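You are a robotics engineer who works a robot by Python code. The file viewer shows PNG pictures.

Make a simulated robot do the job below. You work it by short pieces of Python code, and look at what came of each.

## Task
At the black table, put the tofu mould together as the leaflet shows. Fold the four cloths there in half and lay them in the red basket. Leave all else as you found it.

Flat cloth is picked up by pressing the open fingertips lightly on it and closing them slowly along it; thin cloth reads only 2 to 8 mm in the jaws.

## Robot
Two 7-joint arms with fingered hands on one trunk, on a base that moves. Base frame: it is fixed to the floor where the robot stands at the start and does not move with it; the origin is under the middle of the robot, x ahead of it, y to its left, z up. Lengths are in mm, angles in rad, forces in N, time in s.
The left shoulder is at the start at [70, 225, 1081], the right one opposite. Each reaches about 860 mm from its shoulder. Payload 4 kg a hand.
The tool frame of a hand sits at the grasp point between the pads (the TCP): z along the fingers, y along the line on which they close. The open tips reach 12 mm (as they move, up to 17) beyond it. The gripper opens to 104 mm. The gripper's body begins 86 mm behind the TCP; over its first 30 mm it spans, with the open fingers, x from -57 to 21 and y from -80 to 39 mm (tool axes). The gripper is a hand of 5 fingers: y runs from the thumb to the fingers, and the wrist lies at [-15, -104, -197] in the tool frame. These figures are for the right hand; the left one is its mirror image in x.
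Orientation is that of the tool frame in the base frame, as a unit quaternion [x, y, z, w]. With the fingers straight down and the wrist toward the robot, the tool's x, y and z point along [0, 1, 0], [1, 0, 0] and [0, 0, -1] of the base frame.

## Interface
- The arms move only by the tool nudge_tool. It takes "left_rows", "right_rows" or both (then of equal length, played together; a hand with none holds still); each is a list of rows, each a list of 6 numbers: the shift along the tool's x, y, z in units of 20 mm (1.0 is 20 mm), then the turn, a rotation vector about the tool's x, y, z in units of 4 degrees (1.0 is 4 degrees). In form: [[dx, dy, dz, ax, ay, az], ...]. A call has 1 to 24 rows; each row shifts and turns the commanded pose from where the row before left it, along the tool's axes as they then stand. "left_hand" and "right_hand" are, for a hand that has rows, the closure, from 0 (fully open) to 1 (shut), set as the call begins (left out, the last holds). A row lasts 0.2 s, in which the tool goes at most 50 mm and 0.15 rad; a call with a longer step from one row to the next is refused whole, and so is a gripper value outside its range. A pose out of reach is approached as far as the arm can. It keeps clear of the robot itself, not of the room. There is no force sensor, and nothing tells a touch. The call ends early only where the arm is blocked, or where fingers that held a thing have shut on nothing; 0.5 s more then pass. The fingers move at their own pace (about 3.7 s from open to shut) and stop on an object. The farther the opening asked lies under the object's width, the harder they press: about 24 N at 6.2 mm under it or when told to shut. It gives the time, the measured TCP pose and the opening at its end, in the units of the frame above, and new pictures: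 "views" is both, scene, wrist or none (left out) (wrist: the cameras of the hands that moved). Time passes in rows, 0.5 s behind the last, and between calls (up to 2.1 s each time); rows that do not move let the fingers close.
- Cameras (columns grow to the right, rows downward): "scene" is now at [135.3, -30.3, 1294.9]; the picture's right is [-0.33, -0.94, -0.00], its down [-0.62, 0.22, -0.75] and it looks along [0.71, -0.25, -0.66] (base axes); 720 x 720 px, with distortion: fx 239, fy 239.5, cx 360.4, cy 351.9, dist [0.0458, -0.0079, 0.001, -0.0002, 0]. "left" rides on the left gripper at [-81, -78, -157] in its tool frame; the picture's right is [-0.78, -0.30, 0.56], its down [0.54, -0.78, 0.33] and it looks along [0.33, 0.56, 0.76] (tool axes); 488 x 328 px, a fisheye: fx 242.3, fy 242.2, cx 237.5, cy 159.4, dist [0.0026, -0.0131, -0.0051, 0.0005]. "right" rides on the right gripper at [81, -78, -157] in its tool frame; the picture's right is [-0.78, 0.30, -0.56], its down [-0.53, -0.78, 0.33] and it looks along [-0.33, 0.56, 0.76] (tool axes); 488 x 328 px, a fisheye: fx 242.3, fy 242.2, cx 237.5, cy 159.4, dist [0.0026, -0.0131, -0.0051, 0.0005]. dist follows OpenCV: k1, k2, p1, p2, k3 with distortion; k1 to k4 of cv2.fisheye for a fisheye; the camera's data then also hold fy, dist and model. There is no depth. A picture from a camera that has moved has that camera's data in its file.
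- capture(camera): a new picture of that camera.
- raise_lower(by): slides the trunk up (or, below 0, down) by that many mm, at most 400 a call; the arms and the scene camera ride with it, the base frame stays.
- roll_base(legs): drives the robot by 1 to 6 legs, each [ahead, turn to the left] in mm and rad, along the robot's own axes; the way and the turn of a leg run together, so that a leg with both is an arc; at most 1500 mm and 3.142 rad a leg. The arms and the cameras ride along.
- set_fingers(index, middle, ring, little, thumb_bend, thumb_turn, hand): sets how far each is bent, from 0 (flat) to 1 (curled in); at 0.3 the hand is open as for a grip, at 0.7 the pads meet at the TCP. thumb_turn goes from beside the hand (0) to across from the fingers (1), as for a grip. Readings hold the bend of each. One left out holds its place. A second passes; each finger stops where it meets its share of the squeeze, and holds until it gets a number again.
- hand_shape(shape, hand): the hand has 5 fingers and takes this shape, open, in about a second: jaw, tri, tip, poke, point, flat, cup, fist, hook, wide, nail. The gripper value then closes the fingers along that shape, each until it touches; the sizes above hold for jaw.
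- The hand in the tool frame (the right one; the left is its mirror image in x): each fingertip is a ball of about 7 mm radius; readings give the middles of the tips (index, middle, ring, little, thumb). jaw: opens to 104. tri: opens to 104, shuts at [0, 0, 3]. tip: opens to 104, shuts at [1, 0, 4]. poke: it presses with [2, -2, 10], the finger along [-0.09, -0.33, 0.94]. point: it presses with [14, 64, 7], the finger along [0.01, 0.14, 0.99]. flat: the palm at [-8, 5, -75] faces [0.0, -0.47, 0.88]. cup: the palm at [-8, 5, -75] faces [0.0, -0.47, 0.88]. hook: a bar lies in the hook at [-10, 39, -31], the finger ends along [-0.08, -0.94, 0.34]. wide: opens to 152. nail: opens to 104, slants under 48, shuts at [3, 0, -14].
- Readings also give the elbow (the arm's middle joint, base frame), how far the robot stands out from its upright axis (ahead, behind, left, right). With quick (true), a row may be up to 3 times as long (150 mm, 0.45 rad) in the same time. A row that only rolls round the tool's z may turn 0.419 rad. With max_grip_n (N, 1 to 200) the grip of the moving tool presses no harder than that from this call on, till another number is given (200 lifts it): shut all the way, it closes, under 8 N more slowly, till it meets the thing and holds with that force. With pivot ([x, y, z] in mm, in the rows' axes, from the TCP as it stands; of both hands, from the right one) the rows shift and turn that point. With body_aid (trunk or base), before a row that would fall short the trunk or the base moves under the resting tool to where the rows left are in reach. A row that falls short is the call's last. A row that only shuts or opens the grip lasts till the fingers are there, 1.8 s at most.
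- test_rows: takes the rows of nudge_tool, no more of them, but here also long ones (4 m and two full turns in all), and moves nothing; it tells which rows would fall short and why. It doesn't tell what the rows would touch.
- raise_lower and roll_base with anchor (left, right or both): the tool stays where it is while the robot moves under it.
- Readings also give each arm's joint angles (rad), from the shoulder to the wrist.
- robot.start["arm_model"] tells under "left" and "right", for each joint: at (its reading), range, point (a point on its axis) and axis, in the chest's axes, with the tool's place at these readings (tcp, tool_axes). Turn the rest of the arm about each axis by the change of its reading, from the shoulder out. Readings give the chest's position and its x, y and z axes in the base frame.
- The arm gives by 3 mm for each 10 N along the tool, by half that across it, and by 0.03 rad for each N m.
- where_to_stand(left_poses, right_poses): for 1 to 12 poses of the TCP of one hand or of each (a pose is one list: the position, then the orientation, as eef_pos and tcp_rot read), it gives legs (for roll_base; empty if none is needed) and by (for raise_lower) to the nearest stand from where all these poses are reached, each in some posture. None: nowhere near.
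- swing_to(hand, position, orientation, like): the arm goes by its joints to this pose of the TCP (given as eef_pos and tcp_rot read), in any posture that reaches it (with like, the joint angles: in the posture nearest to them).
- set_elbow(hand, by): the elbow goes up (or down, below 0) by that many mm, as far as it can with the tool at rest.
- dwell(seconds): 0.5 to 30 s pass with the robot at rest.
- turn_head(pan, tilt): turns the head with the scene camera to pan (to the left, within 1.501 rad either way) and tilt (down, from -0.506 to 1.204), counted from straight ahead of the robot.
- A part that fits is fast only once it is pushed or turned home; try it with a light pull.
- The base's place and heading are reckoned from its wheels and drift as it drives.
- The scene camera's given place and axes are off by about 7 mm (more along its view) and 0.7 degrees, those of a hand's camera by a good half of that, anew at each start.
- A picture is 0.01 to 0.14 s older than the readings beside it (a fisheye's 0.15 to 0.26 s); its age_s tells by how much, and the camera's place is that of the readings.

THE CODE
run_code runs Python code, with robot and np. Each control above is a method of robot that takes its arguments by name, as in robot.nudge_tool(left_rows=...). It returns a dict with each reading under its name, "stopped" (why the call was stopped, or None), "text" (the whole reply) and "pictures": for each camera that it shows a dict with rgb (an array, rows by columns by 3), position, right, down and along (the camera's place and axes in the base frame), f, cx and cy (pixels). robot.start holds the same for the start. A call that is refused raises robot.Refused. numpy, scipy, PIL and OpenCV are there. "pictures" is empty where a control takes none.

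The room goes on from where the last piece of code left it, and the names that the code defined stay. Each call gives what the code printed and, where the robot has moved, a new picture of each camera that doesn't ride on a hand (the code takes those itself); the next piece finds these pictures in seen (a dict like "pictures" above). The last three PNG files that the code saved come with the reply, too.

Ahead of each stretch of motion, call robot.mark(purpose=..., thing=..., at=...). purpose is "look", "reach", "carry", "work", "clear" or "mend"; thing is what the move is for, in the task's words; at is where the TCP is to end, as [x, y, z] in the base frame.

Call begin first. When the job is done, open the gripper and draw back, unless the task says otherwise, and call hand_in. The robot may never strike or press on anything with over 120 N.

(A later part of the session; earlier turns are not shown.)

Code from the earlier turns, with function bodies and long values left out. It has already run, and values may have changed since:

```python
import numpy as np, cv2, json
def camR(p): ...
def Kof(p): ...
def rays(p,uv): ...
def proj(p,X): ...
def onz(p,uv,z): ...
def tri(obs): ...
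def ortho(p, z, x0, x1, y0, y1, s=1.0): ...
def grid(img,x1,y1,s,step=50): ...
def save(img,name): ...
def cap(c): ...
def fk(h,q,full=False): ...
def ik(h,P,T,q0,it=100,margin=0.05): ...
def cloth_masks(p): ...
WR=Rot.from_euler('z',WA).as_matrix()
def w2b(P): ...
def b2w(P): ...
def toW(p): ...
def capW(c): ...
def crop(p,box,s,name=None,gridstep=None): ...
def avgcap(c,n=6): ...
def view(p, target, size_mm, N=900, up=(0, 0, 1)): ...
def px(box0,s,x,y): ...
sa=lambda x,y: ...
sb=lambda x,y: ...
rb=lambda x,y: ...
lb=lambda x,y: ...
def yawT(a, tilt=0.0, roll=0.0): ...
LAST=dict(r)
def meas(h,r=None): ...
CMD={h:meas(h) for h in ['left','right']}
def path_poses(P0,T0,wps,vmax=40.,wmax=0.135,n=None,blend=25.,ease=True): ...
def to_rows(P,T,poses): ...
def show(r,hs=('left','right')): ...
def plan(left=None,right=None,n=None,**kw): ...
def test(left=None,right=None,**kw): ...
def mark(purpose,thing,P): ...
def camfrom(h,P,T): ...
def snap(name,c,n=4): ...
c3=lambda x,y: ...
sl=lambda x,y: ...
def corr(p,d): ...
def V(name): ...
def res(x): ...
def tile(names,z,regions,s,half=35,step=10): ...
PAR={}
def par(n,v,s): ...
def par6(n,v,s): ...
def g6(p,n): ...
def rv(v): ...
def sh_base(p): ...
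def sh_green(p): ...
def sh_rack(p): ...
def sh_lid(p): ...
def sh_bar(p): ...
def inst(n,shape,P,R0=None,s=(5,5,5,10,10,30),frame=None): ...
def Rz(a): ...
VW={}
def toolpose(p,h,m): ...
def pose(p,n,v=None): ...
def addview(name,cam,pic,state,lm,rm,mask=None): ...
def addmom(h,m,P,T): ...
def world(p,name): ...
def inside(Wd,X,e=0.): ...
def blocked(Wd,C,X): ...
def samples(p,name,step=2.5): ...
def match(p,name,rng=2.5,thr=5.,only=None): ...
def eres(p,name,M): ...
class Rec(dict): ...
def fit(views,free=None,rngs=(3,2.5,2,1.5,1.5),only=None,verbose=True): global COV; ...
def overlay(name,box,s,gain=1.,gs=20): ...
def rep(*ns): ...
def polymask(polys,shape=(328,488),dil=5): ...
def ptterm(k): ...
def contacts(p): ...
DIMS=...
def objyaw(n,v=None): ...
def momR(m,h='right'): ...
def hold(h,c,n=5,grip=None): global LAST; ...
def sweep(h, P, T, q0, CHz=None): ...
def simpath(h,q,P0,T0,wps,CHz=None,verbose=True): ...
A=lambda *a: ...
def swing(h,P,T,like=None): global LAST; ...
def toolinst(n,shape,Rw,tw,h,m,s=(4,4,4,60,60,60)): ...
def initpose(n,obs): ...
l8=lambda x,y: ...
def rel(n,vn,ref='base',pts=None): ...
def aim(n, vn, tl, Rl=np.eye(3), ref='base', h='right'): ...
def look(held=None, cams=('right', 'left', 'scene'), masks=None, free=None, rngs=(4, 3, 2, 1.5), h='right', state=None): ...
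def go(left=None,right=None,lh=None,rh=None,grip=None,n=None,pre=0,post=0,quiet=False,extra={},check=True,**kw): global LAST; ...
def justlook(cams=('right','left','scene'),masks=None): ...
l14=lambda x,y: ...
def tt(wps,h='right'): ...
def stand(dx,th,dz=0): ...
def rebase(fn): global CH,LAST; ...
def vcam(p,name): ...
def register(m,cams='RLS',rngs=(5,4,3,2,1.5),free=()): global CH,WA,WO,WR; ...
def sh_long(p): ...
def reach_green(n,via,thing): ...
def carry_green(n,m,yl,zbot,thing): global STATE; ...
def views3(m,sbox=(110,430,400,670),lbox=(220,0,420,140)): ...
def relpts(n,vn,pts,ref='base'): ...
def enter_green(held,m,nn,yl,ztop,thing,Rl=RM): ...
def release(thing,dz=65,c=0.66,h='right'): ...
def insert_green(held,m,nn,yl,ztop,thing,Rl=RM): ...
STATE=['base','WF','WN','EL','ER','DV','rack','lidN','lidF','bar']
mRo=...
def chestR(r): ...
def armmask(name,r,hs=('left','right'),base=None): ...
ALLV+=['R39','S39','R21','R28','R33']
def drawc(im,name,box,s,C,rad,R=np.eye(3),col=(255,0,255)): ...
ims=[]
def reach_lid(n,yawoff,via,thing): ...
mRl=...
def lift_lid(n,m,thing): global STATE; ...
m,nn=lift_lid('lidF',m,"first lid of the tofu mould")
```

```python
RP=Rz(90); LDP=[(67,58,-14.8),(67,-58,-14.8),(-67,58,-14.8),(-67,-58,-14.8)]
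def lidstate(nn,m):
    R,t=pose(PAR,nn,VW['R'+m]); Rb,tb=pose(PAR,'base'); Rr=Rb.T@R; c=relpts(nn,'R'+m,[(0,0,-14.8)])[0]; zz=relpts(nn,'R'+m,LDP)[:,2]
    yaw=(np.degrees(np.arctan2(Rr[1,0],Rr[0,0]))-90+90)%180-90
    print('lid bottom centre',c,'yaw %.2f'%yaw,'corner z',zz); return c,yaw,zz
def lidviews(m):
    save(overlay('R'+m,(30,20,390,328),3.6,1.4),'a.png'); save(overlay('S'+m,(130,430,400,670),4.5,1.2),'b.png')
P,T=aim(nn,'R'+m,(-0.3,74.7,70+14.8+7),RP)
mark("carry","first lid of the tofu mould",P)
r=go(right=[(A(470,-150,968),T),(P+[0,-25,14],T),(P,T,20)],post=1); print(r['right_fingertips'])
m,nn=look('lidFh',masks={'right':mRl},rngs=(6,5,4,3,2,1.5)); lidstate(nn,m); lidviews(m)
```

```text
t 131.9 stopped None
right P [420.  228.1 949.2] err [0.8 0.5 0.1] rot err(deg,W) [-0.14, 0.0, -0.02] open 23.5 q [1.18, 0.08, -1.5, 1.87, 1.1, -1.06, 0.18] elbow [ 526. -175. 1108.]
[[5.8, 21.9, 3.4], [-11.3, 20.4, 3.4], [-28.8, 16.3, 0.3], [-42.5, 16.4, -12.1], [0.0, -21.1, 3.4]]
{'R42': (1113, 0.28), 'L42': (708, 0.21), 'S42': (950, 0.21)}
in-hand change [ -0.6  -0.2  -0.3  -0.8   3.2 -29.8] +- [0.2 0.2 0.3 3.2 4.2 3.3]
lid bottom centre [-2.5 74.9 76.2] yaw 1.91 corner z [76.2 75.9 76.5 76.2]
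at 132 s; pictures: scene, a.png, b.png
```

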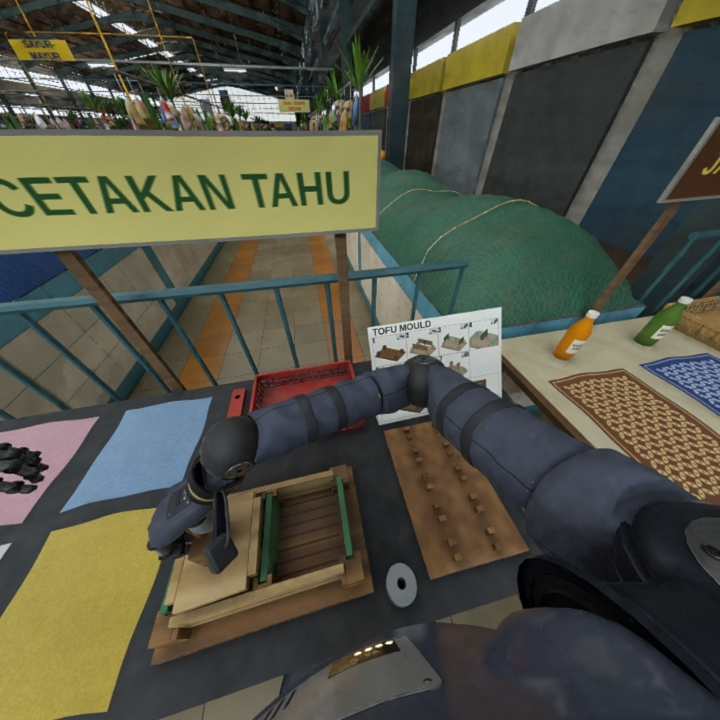

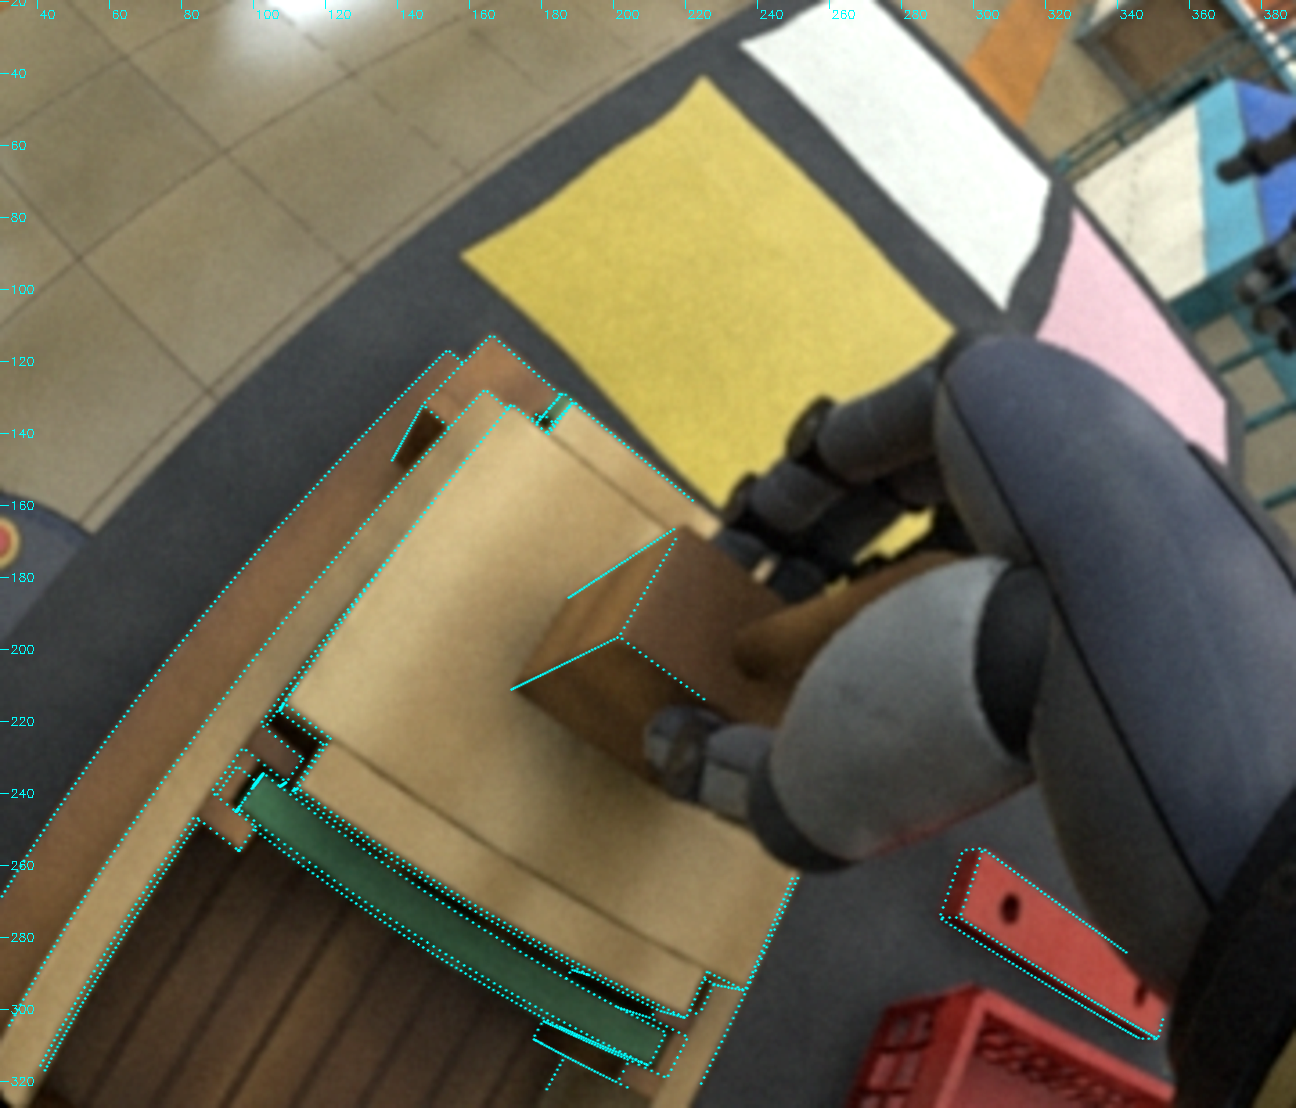

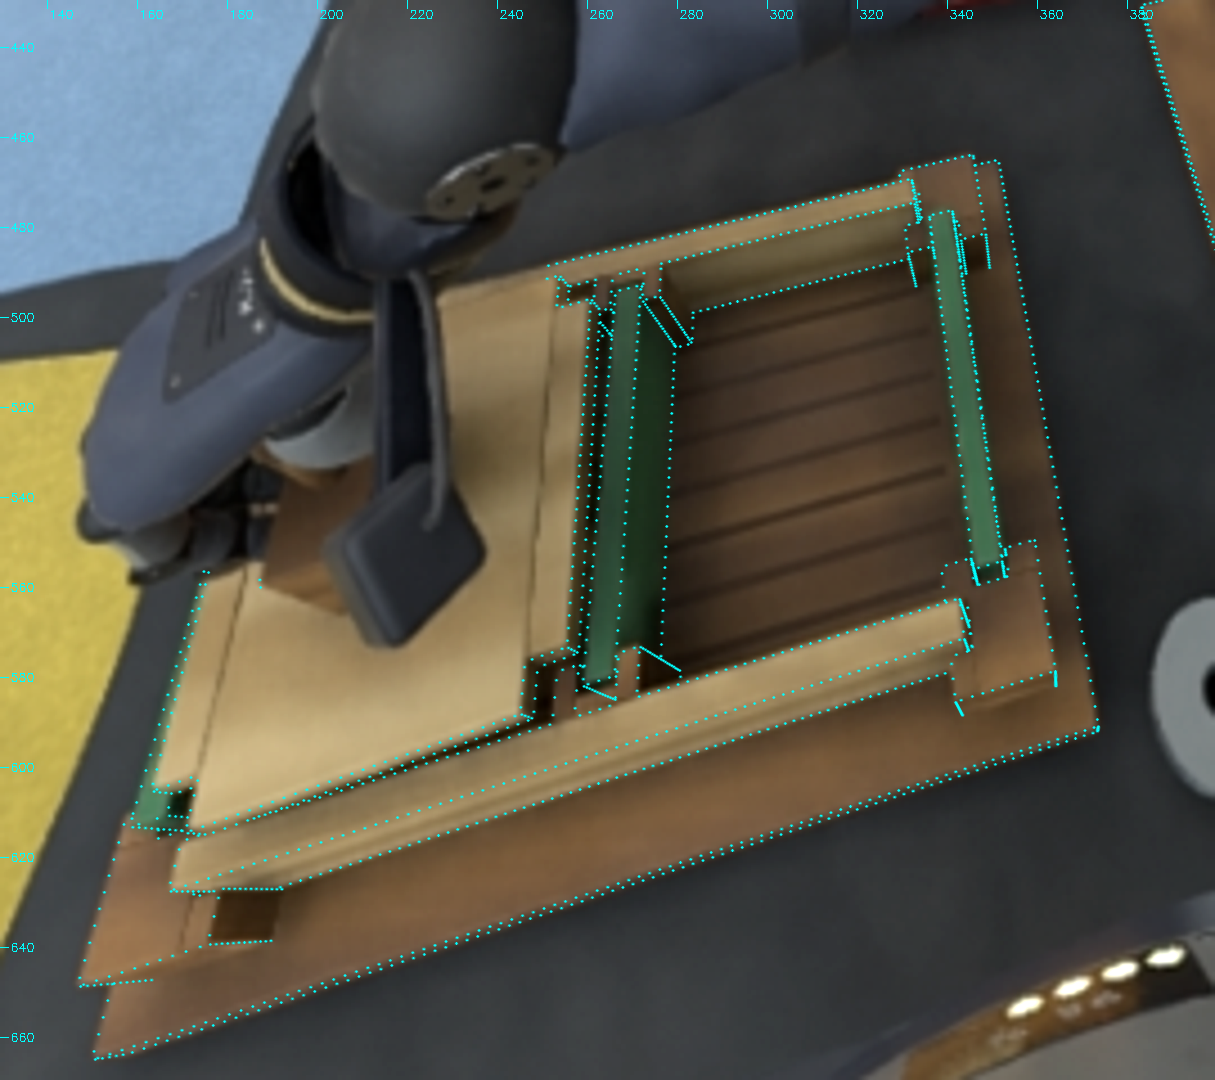

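```python
def insert_lid(held,m,nn,yl,thing,Rl):
    kw=dict(masks={'right':mRl})
    P1,T1=aim(nn,'R'+m,(-0.3,yl,14.8+72.5),Rl); P2,T2=aim(nn,'R'+m,(-0.3,yl,14.8+64.5),Rl); mark("carry",thing,P2)
    go(right=[(P1,T1,2.6),(P2,T2,4.5)],ease=False,blend=0,post=1)
    m,nn=look(held,**kw); c,yaw,zz=lidstate(nn,m)
    if zz.max()>68: return m,nn,False
    P1,T1=aim(nn,'R'+m,(-0.3,yl,14.8+52),Rl); P2,T2=aim(nn,'R'+m,(-0.3,yl,14.8+42.5),Rl); mark("carry",thing,P2)
    go(right=[(P1,T1,8),(P2,T2,5)],ease=False,blend=0,post=1)
    m,nn=look(held,**kw); c,yaw,zz=lidstate(nn,m)
    if zz.max()>46: return m,nn,False
    P2,T2=aim(nn,'R'+m,(-0.3,yl,14.8-0.3),Rl); mark("carry",thing,P2)
    go(right=[(P2,T2,11)],post=1)
    m,nn=look(held,**kw); c,yaw,zz=lidstate(nn,m)
    return m,nn,zz.max()<3
m,nn,ok=insert_lid('lidFh',m,nn,74.7,"first lid of the tofu mould",RP); print(ok); lidviews(m)
```

```text
t 133.0 stopped None
right P [422.5 227.7 937. ] err [ 1.4  0.4 -0.4] rot err(deg,W) [-0.27, 0.17, 0.13] open 23.5 q [1.16, 0.09, -1.52, 1.87, 1.06, -1.05, 0.21] elbow [ 523. -178. 1101.]
{'R43': (1220, 0.46), 'L43': (674, 0.21), 'S43': (956, 0.21)}
in-hand change [ 0.8 -1.2 -1.4  4.3  5.8  4.6] +- [0.2 0.3 0.4 3.1 4.1 3.6]
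lid bottom centre [-0.1 73.4 67. ] yaw -0.11 corner z [67.  66.2 67.8 67. ]
t 134.4 stopped None
right P [423.3 227.5 914.9] err [ 2.8 -0.7  2. ] rot err(deg,W) [-0.09, 0.08, -0.24] open 23.8 q [1.12, 0.1, -1.55, 1.85, 1.0, -1.01, 0.2] elbow [ 517. -180. 1088.]
{'R44': (1187, 0.39), 'L44': (684, 0.24), 'S44': (877, 0.25)}
in-hand change [  2.8   2.5   0.7 -49.5  72.3  -8.2] +- [0.2 0.3 0.4 2.7 3.4 4.1]
lid bottom centre [-3.  76.4 42.8] yaw 0.10 corner z [50.1 41.4 44.2 35.4]
False
at 134 s; pictures: scene, a.png, b.png
```

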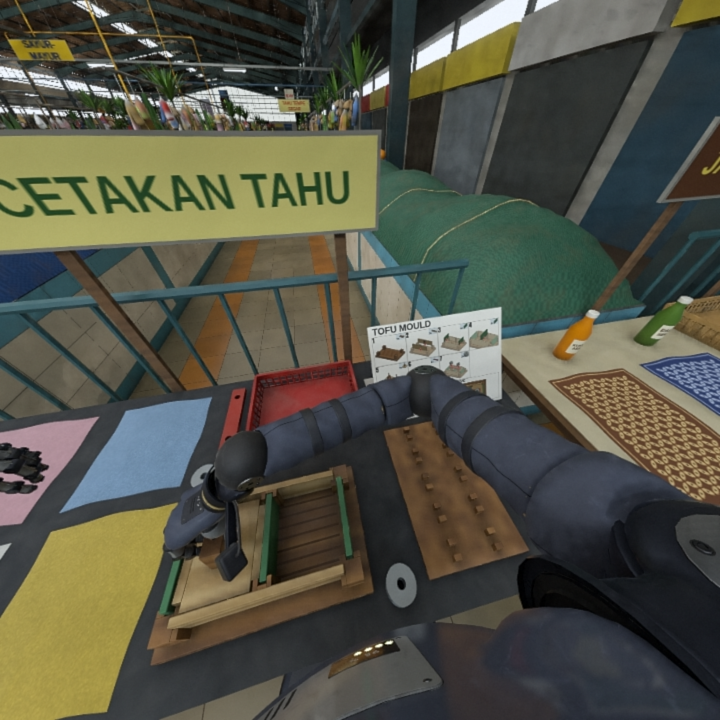

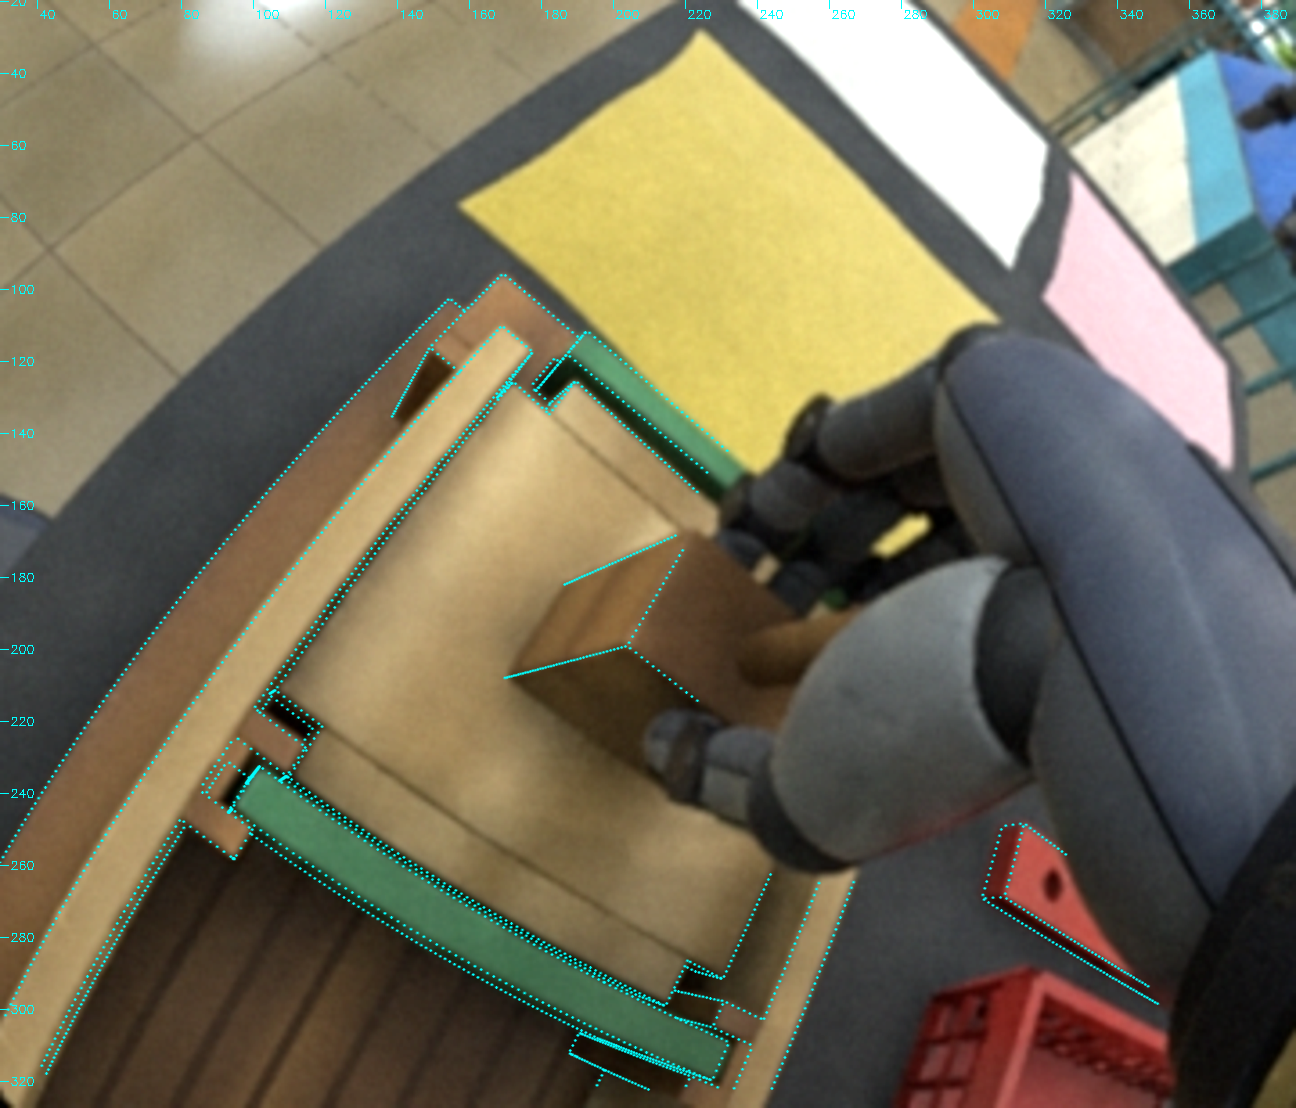

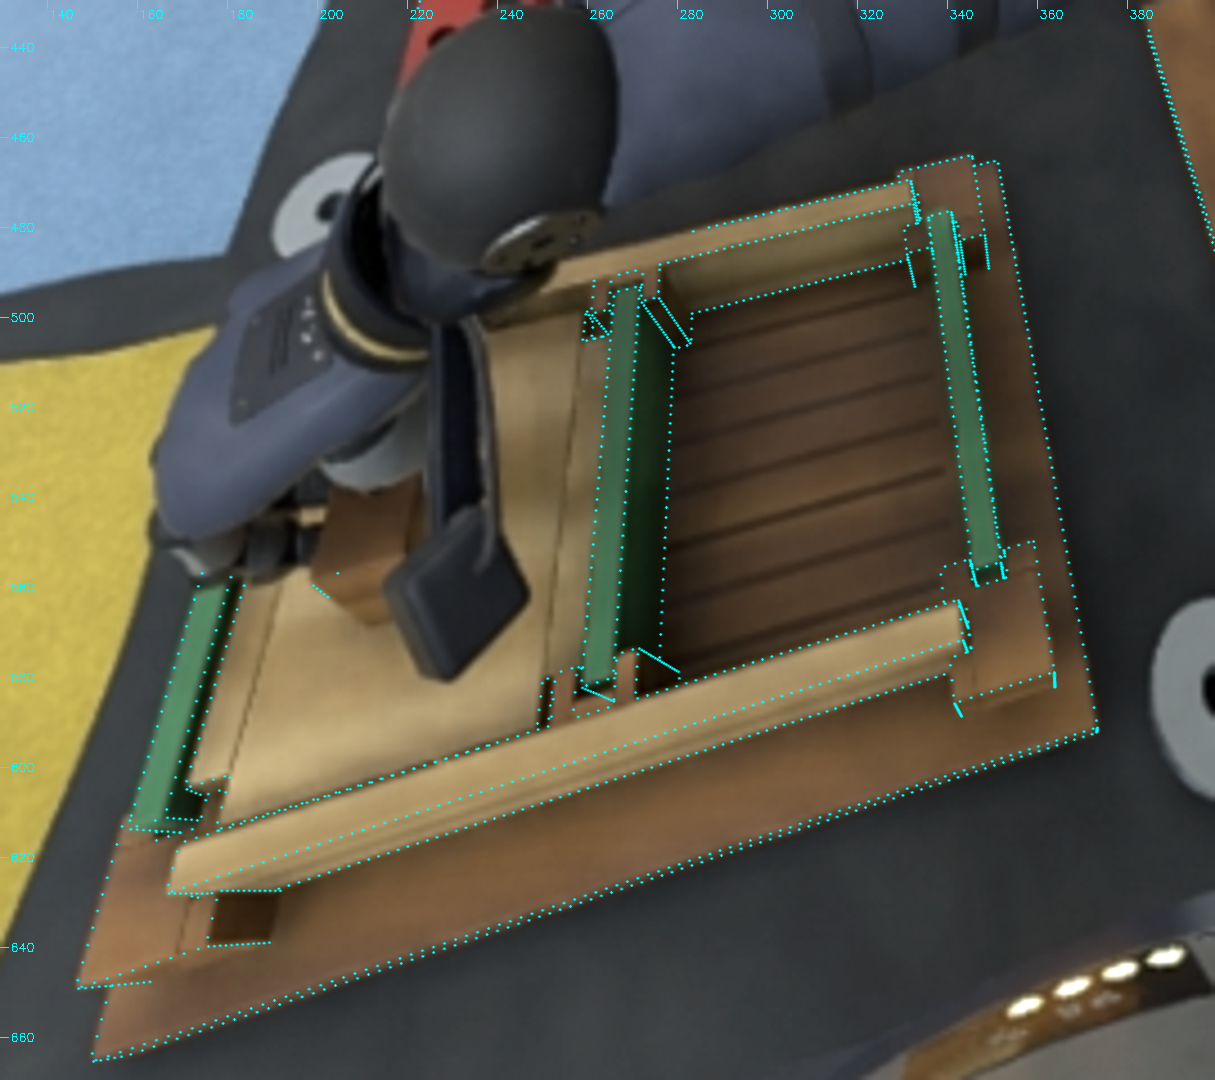

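```python
old={k:g6(PAR,k) for k in ['base','WF','WN','EL','ER','DV']}
SAVE=dict(PAR)
vs=['R'+m,'L'+m,'S'+m]
print([ (k,g6(PAR,k)) for k in ['n_right_'+m,'n_left_'+m,'n_S'+m,'n_right_42','n_right_43','n_S42','n_S43']])
fit(vs,free=['n_right_'+m,'n_left_'+m,'n_S'+m,nn,'base','WF','WN','EL','ER','DV'],rngs=(2.5,2,1.5,1.5))
for k in old: print(k,g6(PAR,k)-old[k])
lidstate(nn,m); rep('n_right_'+m,'n_left_'+m,'n_S'+m)
save(overlay('R'+m,(70,90,270,328),5,1.4),'a.png'); save(overlay('L'+m,(220,0,420,140),6,1.1),'b.png'); save(overlay('R43',(70,90,270,328),5,1.4),'c.png')
```

```text
[('n_right_44', array([-1.5, -1.6, -0.4, -0. ,  0.1,  1.1])), ('n_left_44', array([-0.4, -0.8,  0.5, -1.2,  0.9, -0.7])), ('n_S44', array([ 0.4,  0.1, -0.1, -0.4,  0.5, -0.6])), ('n_right_42', array([-1.9, -1.6, -0.5, -1.2,  1.2,  0.5])), ('n_right_43', array([-1.4, -1.4,  1.1,  0.1,  0.3,  0.3])), ('n_S42', array([ 0.4,  0.1, -0.2, -0.4,  0.5, -0.6])), ('n_S43', array([ 0.3,  0. , -0.3, -0.4,  0.4, -0.5]))]
{'R44': (1215, 0.28), 'L44': (692, 0.2), 'S44': (886, 0.24)}
base [ 1.   1.3  0.   0.6  0.2 -0.5]
WF [ 0.1 -0.2 -0.6 -0.2  0.9  1. ]
WN [ -0.8   0.4  -0.6   1.8 -12.9   0.3]
EL [-0.3  0.3 -0.2 -7.5  1.9 -0.4]
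ER [ 0.  -0.4 -0.  -0.6 -1.3  0.4]
DV [-0.2 -0.1  0.7 -2.5 -3.3 -0.6]
lid bottom centre [-3.3 76.3 42.7] yaw 0.01 corner z [50.  41.3 44.  35.3]

 n_right_44 [-0.7 -0.5 -0.3 -0.4  0.9 -0.5] +- [0.3 0.3 0.3 1.2 1.  0.9] 
 n_left_44 [ 0.1 -0.4  0.3 -0.4  0.1 -0.3] +- [0.4 0.4 0.4 1.  1.1 0.9] 
 n_S44 [-0.2 -0.2 -0.   0.  -0.   0.5] +- [0.3 0.3 0.3 0.6 0.6 0.6]
at 134 s; pictures: a.png, b.png, c.png
```

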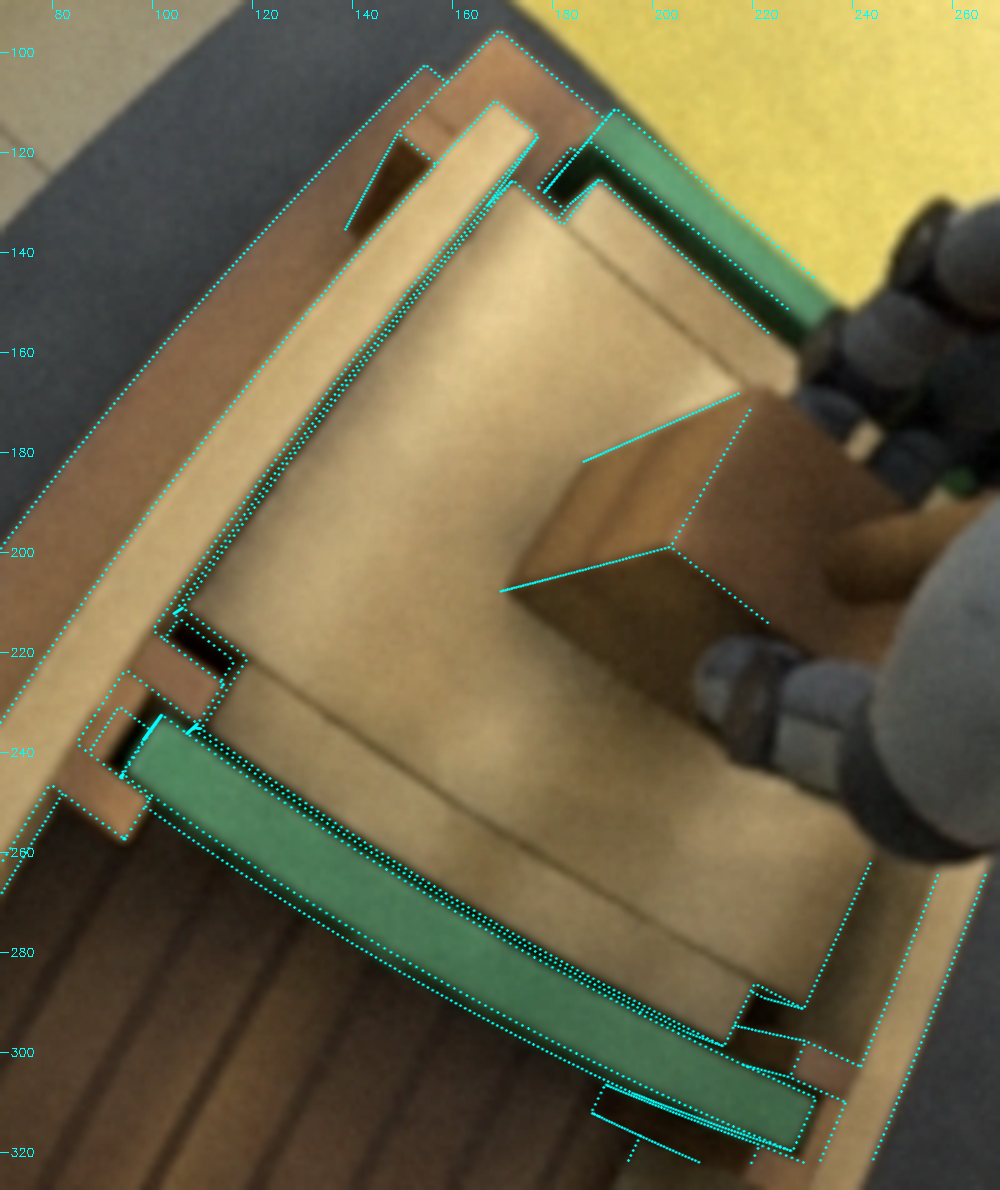

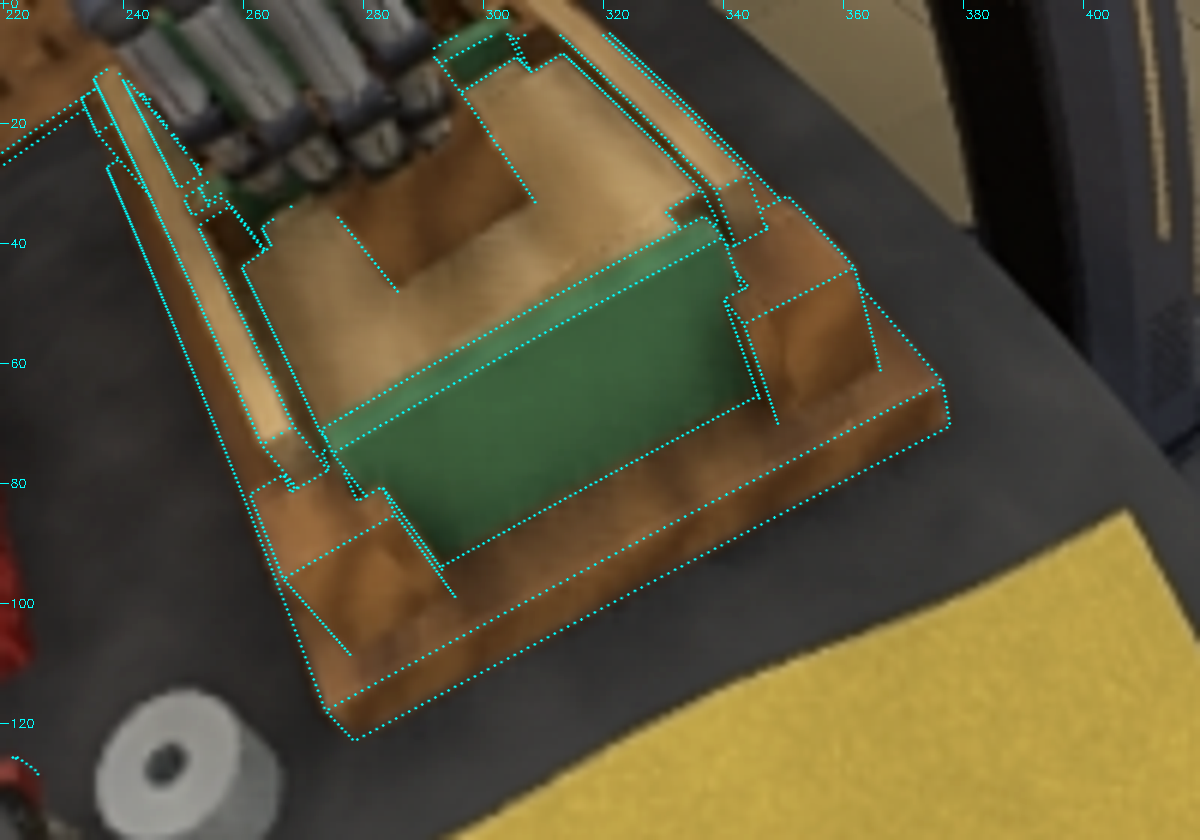

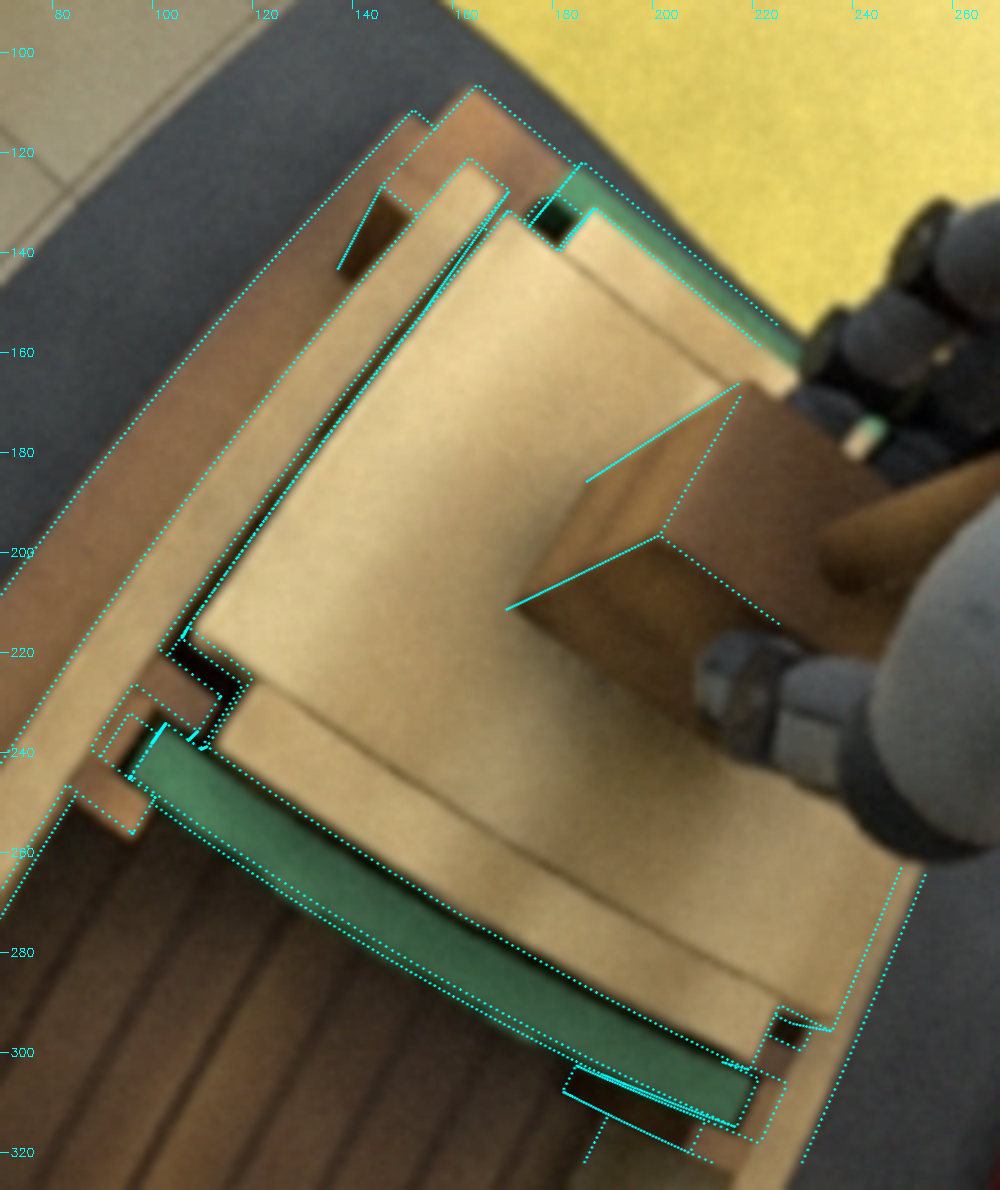

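```python
for k in 'xyzabc': PAR['lidFh.'+k]=PAR[nn+'.'+k]
P,T=aim(nn,'R'+m,(-0.3,74.5,14.8+51.5),RP); P=P+A(1.5,-1.0,2.3)
mark("mend","first lid of the tofu mould",P)
r=go(right=[(P,T,4)],wmax=.035,post=1)
m,nn=look('lidFh',masks={'right':mRl},free=['WN','EL','DV'],rngs=(2.5,2,1.5,1.2)); c,yaw,zz=lidstate(nn,m); rep('n_right_'+m)
save(overlay('R'+m,(70,90,270,328),5,1.4),'a.png'); save(overlay('S'+m,(130,470,300,670),6,1.2),'b.png')
```

```text
t 135.8 stopped None
right P [420.3 228.8 923.3] err [ 0.4  0.4 -0.5] rot err(deg,W) [-0.17, 0.13, -0.06] open 23.5 q [1.16, 0.05, -1.56, 1.87, 0.96, -1.1, 0.26] elbow [ 520. -165. 1100.]
{'R45': (1221, 0.24), 'L45': (706, 0.19), 'S45': (889, 0.21)}
in-hand change [ -1.6  -0.5   0.3  20.2 -36.1  -9.6] +- [0.2 0.3 0.5 3.4 5.3 4.2]
lid bottom centre [ 0.8 73.4 50.9] yaw 0.71 corner z [47.6 51.8 50.1 54.3]

 n_right_45 [-1.  -0.9 -0.3 -0.6  1.3 -0.8] +- [0.2 0.2 0.2 1.1 0.9 0.8]
at 136 s; pictures: scene, a.png, b.png
```

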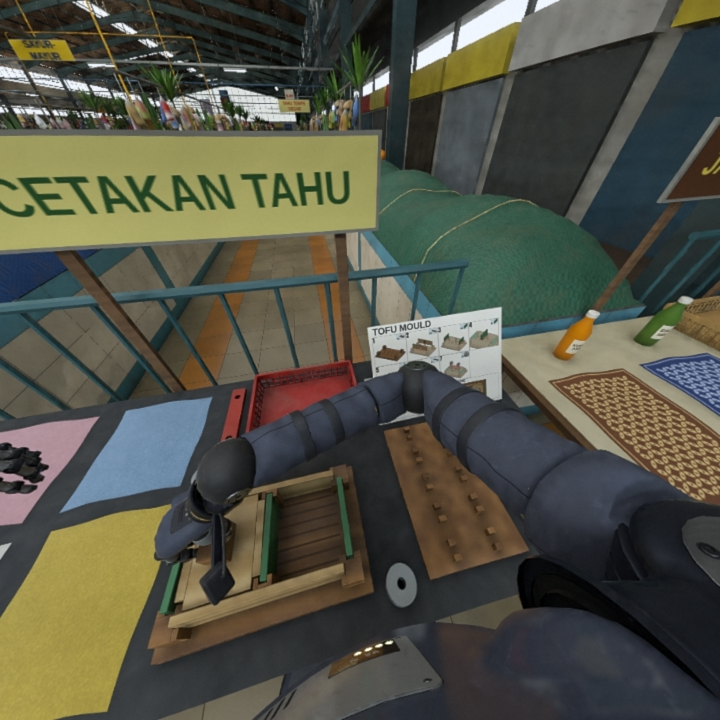

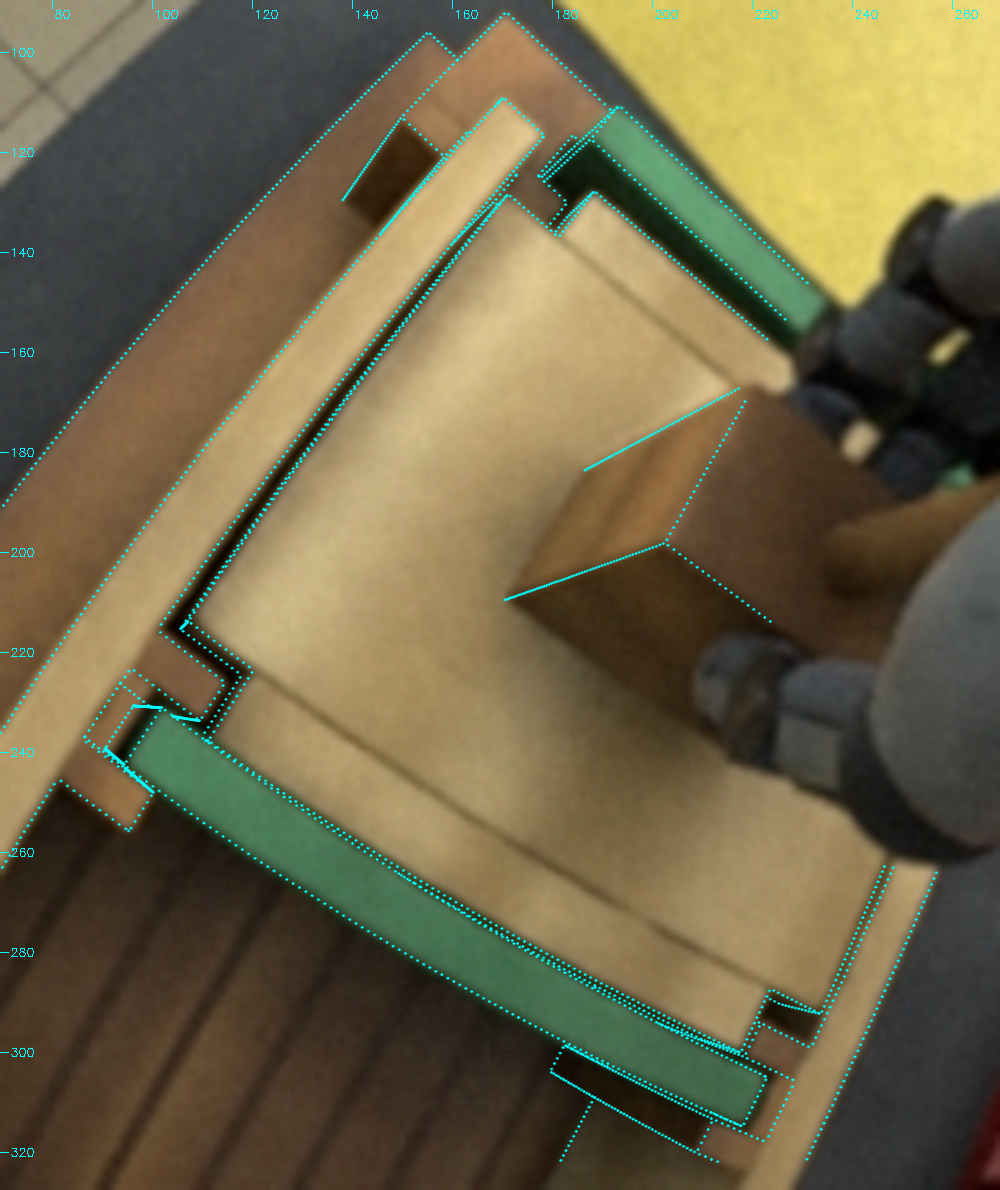

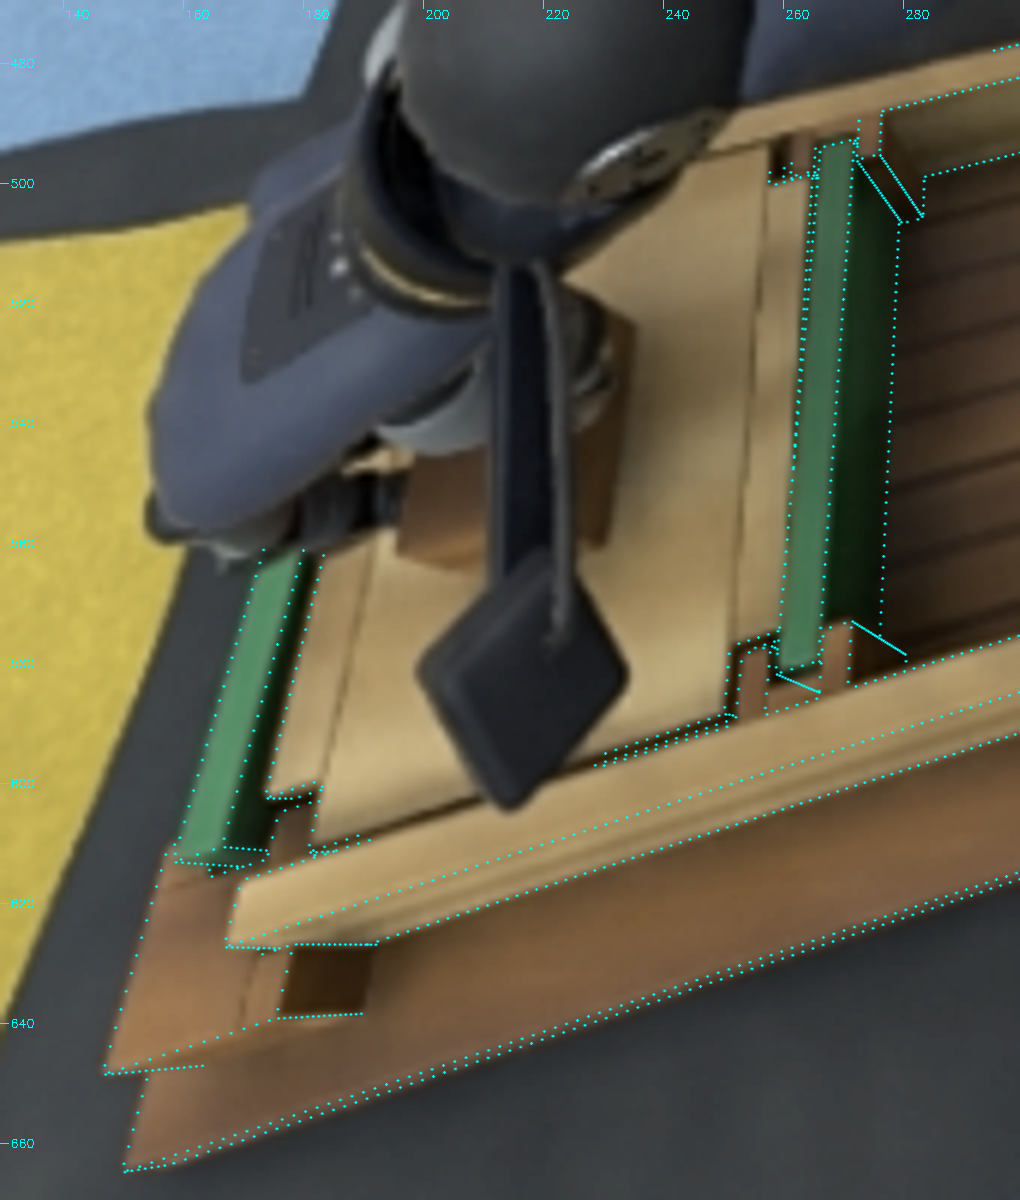

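```python
def finish_lid(held,m,nn,yl,thing,Rl):
    kw=dict(masks={'right':mRl},rngs=(2.5,2,1.5,1.2))
    P1,T1=aim(nn,'R'+m,(-0.3,yl,14.8+50.5),Rl); P2,T2=aim(nn,'R'+m,(-0.3,yl,14.8+42.5),Rl); mark("carry",thing,P2)
    go(right=[(P1,T1,7),(P2,T2,4)],wmax=.04,ease=False,blend=0,post=1)
    m,nn=look(held,**kw); c,yaw,zz=lidstate(nn,m)
    if zz.max()>46.3: return m,nn,False
    P2,T2=aim(nn,'R'+m,(-0.3,yl,14.8-0.3),Rl); mark("carry",thing,P2)
    go(right=[(P2,T2,11)],post=1)
    m,nn=look(held,**kw); c,yaw,zz=lidstate(nn,m)
    return m,nn,zz.max()<3
m,nn,ok=finish_lid('lidFh',m,nn,74.3,"first lid of the tofu mould",RP); print(ok); lidviews(m)
```

```text
t 136.9 stopped None
right P [422.4 227.7 915. ] err [ 1.  -0.2 -0.5] rot err(deg,W) [-0.1, 0.23, -0.01] open 23.8 q [1.13, 0.08, -1.56, 1.86, 0.97, -1.06, 0.24] elbow [ 518. -173. 1091.]
{'R46': (1232, 0.31), 'L46': (694, 0.19), 'S46': (880, 0.23)}
in-hand change [ 0.4 -0.5 -0.2  8.2  3.6  9.2] +- [0.2 0.3 0.4 3.2 3.7 4.3]
lid bottom centre [-0.1 73.9 44.5] yaw -0.48 corner z [44.3 43.9 45.2 44.7]
t 138.5 stopped None
right P [421.4 227.9 873.4] err [0.4 0.1 2.7] rot err(deg,W) [0.07, 0.3, 0.11] open 23.2 q [1.08, 0.08, -1.62, 1.81, 0.91, -0.97, 0.21] elbow [ 509. -177. 1072.]
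{'R47': (1088, 0.31), 'L47': (697, 0.23), 'S47': (795, 0.26)}
in-hand change [-0.   0.4  0.8  5.5 18.8 17.2] +- [0.3 0.4 0.5 3.3 4.4 6.3]
lid bottom centre [-1.  74.6  0.3] yaw -0.90 corner z [ 1.2 -1.1  1.7 -0.5]
True
at 139 s; pictures: scene, a.png, b.png
```

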